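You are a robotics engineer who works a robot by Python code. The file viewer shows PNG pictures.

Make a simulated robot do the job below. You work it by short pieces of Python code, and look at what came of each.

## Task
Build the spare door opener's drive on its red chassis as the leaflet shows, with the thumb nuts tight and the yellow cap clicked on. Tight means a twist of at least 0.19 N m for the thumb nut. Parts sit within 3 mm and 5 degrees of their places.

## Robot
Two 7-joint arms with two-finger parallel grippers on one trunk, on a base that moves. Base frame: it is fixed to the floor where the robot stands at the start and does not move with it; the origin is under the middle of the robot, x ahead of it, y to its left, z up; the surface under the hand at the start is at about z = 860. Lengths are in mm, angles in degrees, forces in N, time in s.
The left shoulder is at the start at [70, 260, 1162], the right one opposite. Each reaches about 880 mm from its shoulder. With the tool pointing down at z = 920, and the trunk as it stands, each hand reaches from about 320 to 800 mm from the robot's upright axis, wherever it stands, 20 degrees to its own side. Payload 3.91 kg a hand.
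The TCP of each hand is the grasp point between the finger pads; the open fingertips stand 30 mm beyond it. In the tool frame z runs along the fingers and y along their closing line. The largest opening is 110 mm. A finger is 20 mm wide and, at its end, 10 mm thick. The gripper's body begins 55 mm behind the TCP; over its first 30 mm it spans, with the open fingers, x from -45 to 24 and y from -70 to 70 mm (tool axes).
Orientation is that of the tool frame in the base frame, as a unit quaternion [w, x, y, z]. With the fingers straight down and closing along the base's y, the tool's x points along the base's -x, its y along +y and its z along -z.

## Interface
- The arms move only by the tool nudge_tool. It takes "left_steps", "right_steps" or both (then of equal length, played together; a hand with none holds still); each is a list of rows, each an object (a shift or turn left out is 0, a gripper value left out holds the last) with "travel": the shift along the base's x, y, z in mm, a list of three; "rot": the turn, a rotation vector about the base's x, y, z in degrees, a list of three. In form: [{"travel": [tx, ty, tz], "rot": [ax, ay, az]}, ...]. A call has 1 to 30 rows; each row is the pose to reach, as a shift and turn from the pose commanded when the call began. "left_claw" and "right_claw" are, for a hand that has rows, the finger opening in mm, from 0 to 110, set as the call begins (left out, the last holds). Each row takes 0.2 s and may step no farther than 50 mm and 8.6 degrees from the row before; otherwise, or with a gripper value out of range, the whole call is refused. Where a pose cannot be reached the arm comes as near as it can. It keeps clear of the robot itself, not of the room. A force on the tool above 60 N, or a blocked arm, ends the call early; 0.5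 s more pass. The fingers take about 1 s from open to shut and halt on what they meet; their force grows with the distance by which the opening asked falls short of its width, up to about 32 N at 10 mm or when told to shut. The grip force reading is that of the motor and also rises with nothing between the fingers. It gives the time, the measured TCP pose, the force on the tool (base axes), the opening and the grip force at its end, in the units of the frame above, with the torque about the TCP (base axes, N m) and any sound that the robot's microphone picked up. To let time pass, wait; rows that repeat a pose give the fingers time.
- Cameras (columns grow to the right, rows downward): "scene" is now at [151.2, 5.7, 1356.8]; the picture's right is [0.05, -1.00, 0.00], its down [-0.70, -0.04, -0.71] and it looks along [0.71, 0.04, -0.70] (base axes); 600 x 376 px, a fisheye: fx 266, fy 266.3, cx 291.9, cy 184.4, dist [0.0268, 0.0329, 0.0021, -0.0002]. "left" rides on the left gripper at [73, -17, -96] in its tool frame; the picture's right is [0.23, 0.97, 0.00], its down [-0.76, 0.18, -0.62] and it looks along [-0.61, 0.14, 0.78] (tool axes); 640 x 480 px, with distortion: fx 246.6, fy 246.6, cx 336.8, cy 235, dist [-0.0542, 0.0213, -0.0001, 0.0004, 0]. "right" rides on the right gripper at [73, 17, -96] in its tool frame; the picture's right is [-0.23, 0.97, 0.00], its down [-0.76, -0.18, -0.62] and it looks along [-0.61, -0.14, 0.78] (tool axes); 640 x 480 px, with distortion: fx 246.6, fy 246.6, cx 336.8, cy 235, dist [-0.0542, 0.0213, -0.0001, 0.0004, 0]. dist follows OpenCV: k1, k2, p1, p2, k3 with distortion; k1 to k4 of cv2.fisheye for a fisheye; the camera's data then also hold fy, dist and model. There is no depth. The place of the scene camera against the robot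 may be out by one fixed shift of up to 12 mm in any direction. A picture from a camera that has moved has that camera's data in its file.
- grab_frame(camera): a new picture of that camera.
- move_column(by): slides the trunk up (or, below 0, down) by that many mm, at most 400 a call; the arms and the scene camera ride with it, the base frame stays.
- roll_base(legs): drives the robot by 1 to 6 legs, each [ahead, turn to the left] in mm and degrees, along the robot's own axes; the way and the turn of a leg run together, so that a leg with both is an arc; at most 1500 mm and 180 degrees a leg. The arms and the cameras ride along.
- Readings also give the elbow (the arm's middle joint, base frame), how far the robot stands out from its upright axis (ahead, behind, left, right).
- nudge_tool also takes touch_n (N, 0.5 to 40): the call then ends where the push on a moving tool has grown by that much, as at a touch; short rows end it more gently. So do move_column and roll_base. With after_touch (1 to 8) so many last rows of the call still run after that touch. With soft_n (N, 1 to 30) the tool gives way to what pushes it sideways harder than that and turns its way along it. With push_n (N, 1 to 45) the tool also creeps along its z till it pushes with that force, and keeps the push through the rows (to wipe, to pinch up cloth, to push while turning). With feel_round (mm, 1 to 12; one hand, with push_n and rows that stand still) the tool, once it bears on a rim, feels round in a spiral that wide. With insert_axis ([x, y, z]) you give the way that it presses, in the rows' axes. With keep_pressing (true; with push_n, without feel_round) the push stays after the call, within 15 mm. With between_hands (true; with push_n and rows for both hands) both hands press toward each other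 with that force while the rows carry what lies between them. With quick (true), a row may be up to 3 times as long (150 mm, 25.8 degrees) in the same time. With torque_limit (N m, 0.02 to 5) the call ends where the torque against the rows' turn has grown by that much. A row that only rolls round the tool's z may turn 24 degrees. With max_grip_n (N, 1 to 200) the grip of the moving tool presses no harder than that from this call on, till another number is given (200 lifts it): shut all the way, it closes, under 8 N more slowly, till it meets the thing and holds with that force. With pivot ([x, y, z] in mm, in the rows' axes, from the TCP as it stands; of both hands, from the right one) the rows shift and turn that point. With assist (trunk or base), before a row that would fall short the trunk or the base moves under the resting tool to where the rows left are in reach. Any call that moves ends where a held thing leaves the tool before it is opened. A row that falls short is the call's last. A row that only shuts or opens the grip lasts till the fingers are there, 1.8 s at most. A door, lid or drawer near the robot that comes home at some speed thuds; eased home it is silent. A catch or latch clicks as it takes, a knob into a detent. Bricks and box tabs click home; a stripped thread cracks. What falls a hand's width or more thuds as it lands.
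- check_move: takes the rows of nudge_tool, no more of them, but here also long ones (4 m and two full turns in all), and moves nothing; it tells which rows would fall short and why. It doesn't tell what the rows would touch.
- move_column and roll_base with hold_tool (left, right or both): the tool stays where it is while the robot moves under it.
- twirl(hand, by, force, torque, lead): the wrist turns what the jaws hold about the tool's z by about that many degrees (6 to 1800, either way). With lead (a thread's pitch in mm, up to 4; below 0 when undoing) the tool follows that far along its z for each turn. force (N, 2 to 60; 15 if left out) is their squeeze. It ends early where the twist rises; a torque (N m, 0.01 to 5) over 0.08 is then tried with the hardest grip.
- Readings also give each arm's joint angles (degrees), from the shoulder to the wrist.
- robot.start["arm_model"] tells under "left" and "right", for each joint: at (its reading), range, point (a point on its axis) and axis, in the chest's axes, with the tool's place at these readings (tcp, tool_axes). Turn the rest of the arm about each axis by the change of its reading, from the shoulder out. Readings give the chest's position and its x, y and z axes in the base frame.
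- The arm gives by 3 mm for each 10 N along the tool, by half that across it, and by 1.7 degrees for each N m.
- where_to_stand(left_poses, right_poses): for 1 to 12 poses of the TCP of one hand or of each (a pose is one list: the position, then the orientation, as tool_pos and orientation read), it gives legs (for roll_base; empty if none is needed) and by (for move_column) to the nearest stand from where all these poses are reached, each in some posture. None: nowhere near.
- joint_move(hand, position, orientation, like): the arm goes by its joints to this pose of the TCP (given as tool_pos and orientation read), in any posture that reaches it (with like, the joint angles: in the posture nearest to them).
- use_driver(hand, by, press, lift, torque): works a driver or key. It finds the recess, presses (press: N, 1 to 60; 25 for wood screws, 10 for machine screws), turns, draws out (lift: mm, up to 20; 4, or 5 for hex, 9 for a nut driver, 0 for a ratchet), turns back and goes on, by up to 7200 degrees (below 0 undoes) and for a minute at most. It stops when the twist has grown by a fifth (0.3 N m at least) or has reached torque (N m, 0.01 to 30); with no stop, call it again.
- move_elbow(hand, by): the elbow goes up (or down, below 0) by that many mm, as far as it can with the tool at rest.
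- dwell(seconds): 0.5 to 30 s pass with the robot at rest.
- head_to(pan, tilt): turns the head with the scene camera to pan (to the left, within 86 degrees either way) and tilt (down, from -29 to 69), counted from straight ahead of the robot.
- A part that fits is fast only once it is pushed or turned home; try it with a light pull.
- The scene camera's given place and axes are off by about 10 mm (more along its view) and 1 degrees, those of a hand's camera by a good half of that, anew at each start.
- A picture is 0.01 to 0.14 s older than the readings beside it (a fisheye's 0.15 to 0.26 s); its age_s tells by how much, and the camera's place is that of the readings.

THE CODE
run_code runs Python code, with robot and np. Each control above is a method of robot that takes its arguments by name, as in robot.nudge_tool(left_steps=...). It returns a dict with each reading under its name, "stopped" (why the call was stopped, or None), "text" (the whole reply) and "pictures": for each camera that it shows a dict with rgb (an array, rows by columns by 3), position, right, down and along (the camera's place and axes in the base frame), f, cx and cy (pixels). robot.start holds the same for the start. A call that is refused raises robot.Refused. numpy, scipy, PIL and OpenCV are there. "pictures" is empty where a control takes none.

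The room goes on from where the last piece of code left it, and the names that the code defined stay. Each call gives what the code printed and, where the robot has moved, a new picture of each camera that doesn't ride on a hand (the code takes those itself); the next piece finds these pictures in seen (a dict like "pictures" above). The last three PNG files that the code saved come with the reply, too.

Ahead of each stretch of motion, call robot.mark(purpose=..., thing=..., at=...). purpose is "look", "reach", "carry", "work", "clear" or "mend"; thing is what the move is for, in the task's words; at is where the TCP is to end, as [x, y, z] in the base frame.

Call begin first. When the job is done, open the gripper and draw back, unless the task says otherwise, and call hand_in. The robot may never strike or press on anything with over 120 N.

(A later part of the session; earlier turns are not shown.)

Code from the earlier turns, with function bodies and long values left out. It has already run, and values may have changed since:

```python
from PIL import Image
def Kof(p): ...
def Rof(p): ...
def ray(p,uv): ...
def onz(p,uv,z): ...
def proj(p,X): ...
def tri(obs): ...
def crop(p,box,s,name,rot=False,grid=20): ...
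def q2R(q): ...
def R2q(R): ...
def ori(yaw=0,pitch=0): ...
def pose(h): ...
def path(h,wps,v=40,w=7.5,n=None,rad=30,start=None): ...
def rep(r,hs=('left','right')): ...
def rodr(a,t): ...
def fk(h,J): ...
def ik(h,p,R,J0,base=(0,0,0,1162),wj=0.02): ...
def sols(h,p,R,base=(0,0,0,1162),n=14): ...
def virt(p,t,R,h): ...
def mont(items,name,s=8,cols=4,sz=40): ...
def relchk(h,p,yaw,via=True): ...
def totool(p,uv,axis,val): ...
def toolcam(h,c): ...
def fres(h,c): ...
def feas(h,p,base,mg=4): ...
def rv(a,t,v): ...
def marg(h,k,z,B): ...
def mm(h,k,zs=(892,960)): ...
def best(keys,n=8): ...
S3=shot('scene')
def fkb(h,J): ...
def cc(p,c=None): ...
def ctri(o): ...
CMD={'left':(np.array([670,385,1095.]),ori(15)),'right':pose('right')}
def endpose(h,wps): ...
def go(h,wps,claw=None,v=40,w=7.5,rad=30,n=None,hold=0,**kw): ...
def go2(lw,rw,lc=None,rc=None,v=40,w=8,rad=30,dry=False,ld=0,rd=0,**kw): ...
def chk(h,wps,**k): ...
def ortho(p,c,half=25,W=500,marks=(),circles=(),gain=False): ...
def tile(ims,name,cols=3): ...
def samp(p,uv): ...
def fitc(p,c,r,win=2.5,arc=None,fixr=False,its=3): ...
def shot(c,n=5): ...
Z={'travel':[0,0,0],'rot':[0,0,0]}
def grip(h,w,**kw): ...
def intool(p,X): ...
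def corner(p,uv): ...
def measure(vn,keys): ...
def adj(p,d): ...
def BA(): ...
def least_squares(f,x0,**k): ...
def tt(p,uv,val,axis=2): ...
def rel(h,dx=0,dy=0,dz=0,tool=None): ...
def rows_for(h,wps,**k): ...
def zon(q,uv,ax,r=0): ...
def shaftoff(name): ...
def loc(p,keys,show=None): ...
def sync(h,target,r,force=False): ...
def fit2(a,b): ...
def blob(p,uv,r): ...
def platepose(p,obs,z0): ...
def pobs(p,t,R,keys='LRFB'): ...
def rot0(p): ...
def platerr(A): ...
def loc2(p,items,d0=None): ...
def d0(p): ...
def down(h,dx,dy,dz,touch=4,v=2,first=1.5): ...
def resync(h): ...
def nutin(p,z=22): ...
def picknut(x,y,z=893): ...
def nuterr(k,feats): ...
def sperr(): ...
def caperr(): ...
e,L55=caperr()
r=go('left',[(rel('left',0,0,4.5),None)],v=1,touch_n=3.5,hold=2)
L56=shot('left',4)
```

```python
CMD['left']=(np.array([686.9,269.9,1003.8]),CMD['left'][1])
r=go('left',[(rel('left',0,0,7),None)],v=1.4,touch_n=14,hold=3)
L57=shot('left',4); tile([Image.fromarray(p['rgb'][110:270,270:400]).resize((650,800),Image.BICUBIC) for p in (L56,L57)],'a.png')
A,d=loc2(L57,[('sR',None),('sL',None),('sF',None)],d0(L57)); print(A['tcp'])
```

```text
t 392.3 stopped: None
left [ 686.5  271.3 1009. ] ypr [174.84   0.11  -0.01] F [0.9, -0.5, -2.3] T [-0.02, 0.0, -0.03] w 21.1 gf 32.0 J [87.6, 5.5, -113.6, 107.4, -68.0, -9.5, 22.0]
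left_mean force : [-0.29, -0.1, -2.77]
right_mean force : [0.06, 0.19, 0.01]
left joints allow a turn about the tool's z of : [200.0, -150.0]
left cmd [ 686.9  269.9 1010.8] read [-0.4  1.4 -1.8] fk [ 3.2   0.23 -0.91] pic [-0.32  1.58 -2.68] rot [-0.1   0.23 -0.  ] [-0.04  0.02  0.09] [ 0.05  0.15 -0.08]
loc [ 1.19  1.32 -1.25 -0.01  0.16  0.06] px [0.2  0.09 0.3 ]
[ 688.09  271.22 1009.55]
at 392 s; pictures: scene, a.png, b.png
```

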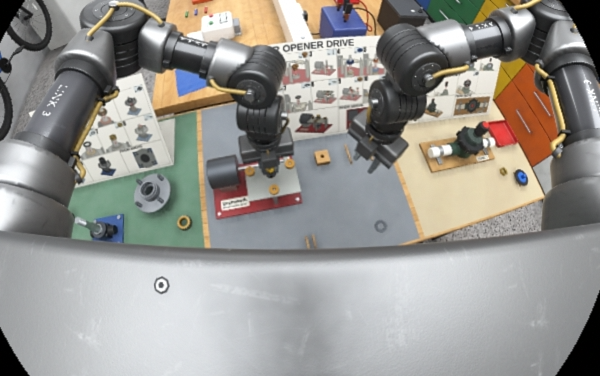

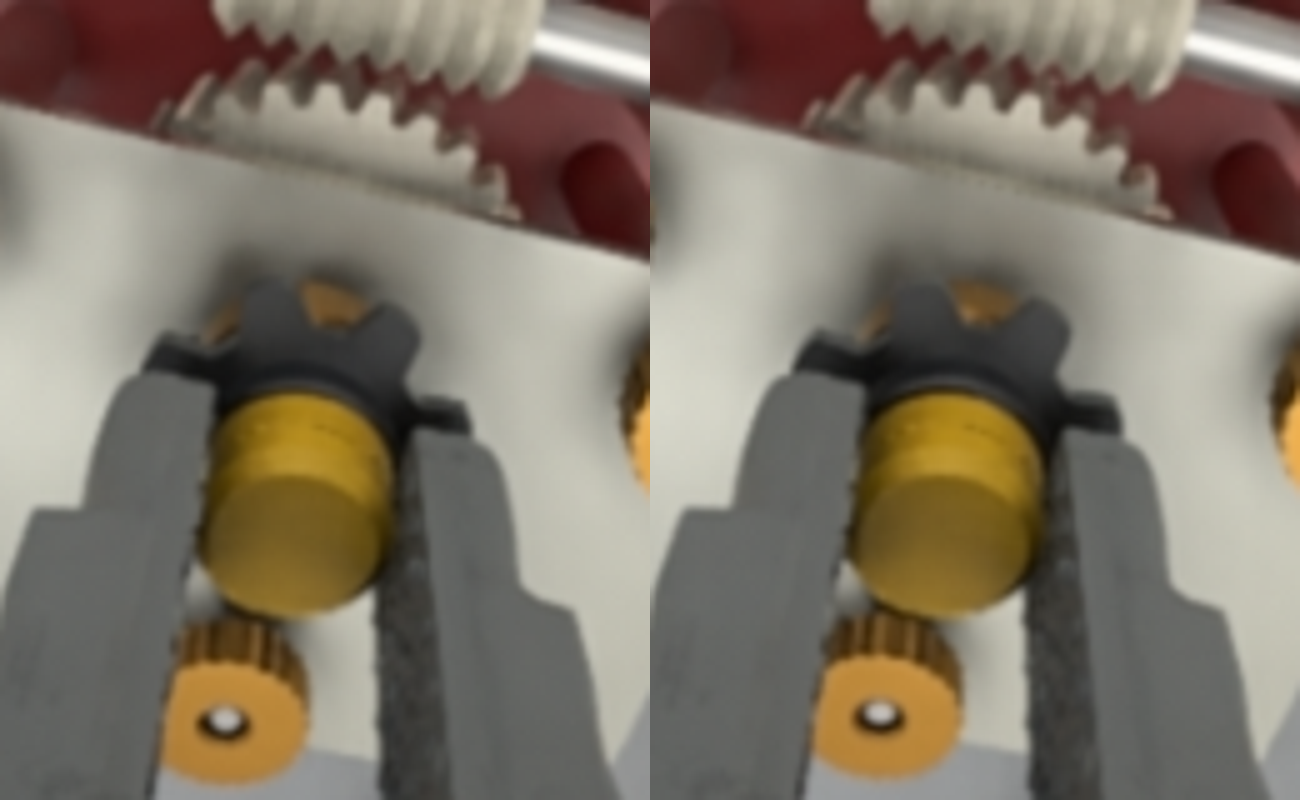

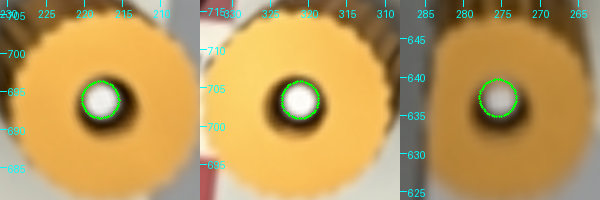

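```python
robot.mark(purpose='clear',thing='yellow cap',at=[680,420,1100])
go('left',[(rel('left',0,0,-3),None)],n=2)
grip('left',45)
L58=shot('left',4)
go('left',[(rel('left',0,0,55),None),((680,420,1100),None)],v=30,rad=20)
L59=shot('left');R34=shot('right');S9=shot('scene')
crop(L58,(220,110,460,280),5,'a.png')
mont([(R34,proj(cc(R34),(686,271,940))[0],150),(L59,proj(cc(L59),(686,271,940))[0],170)],'b.png',s=16)
M=np.concatenate([S3['rgb'][30:260,20:570],S9['rgb'][30:260,20:570]]); Image.fromarray(M).resize((1375,1150),Image.BICUBIC).save('c.png')
```

```text
t 393.2 stopped: None
left [ 686.7  271.  1006.6] ypr [174.84   0.23   0.1 ] F [0.2, -1.0, -0.1] T [-0.03, -0.03, -0.04] w 21.1 gf 32.1 J [87.3, 5.6, -113.7, 107.5, -67.8, -9.9, 21.9]
left joints allow a turn about the tool's z of : [200.0, -150.0]
t 393.9 stopped: None
left [ 687.2  270.8 1006.4] ypr [174.84   0.     0.  ] F [0.5, 0.3, 0.5] T [0.02, 0.05, 0.01] w 45.1 gf 0.1 J [87.3, 5.6, -113.7, 107.1, -67.8, -9.5, 21.6]
left_mean force : [-0.07, -0.37, 0.32]
right_mean force : [0.1, 0.36, 0.13]
left joints allow a turn about the tool's z of : [200.0, -150.0]
left cmd [ 686.9  269.9 1007.8] read [ 0.3  0.9 -1.4] fk [ 3.15  0.61 -0.3 ] pic [ 0.5   2.86 -0.43] rot [-0.1   0.35  0.  ] [-0.04  0.25  0.09] [0.05 0.27 0.01]
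t 395.9 stopped: None
left [ 680.5  419.7 1100.2] ypr [174.84   0.01   0.11] F [0.0, -0.3, 0.6] T [-0.02, 0.0, 0.01] w 45.1 gf 0.1 J [101.7, 27.3, -115.1, 137.1, -68.9, -7.1, 27.5]
left joints allow a turn about the tool's z of : [200.0, -140.0]
left cmd [ 680.  420. 1100.] read [ 0.5 -0.3  0.2] fk [ 3.56 -1.28  0.5 ] pic [ 0.27  0.85 -0.75] rot [-0.21  0.35 -0.  ] [-0.2   0.16 -0.01] [-0.04  0.24  0.07]
right cmd [ 600.   70. 1070.] read [ 2.8 -2.4  2.9] fk [ 6.43 -3.77  3.09] pic [ 2.52 -1.59  2.79] rot [ 0.51 -0.05  0.48] [ 0.45 -0.11  0.54] [ 0.49 -0.13  0.51]
at 396 s; pictures: scene, a.png, b.png, c.png
```

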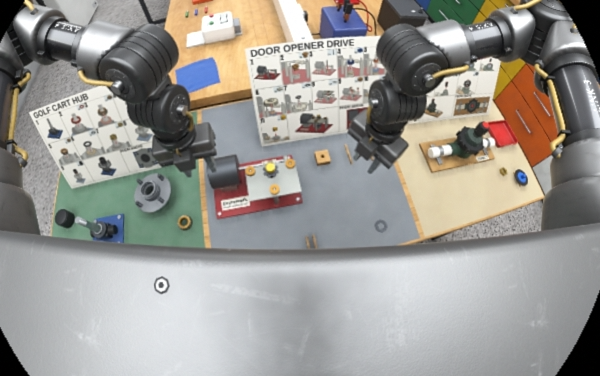

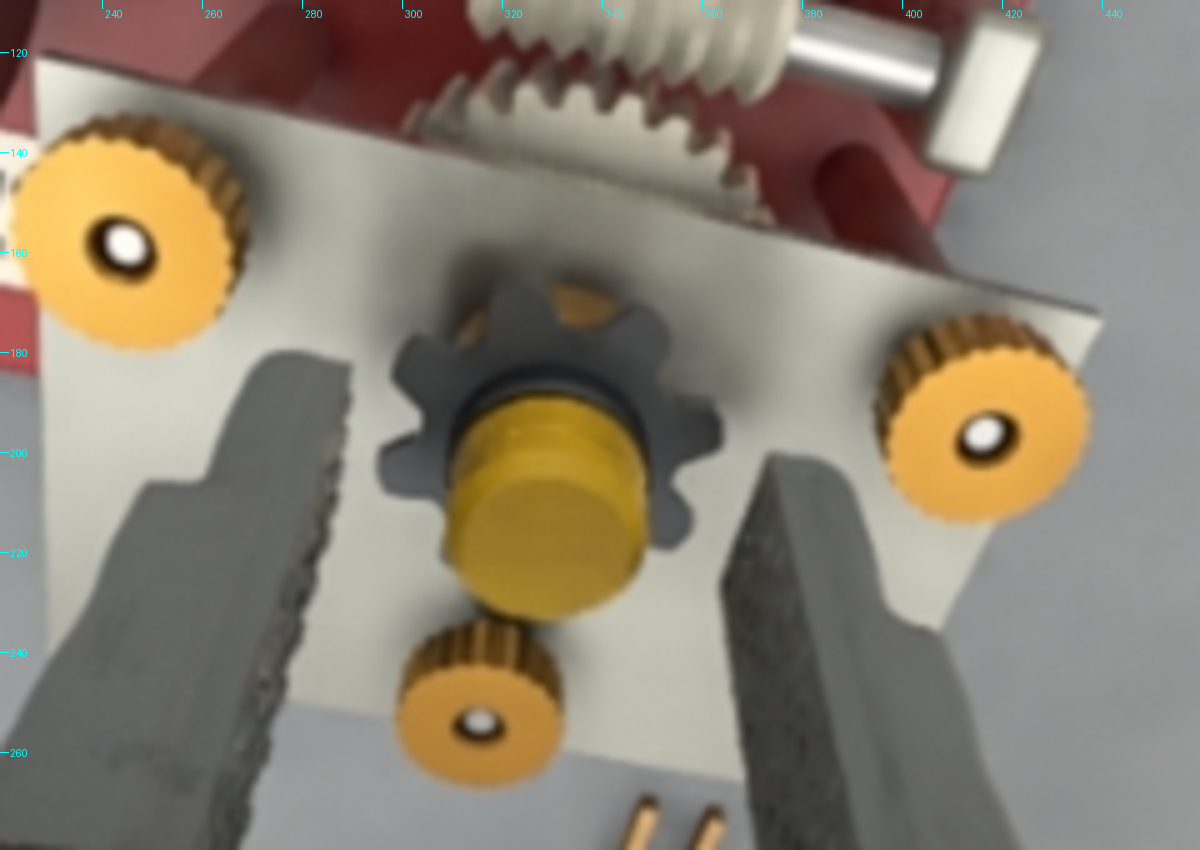

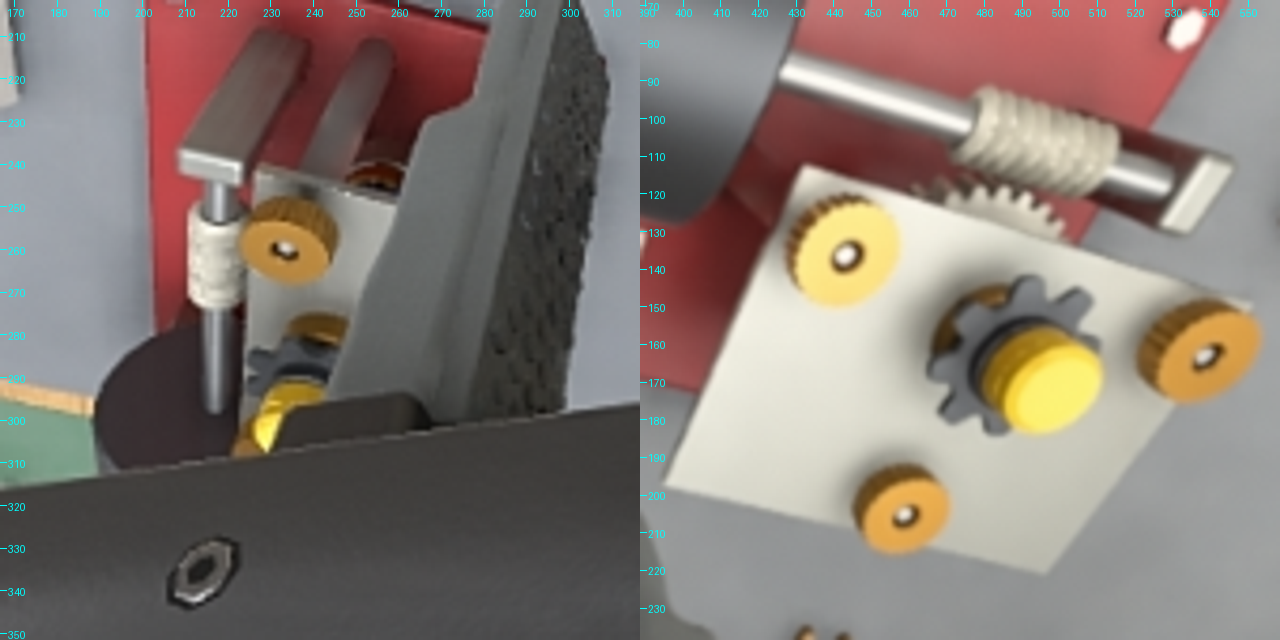

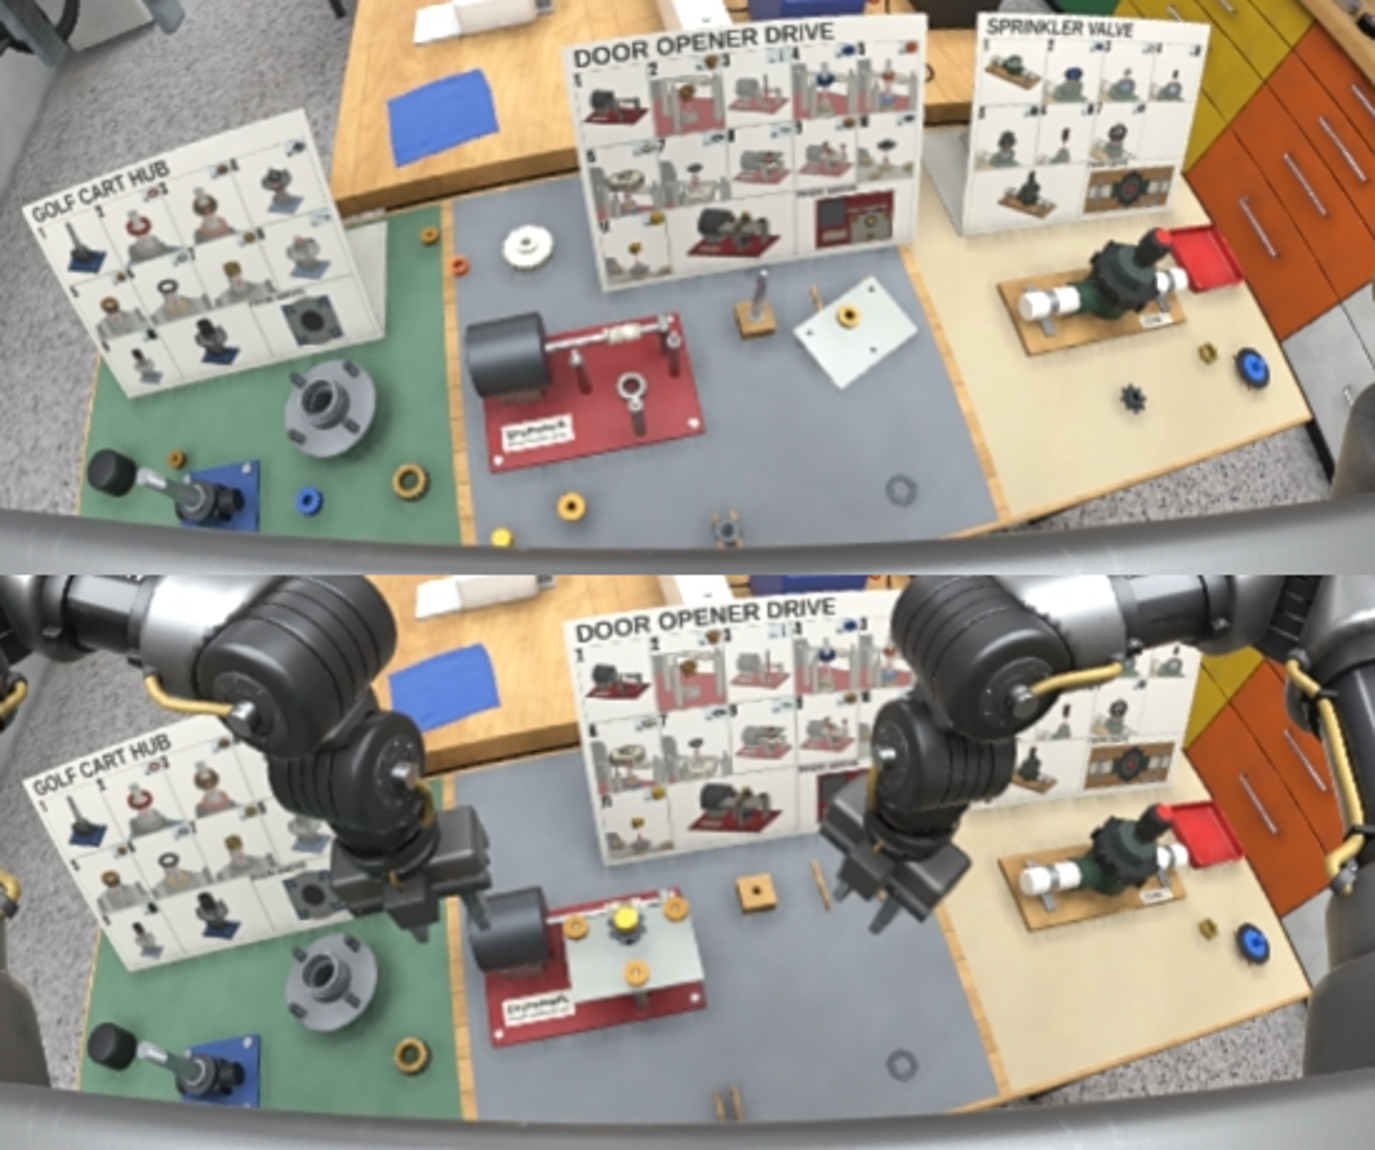

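Request:
hand_in()

```text
Handed in.
```

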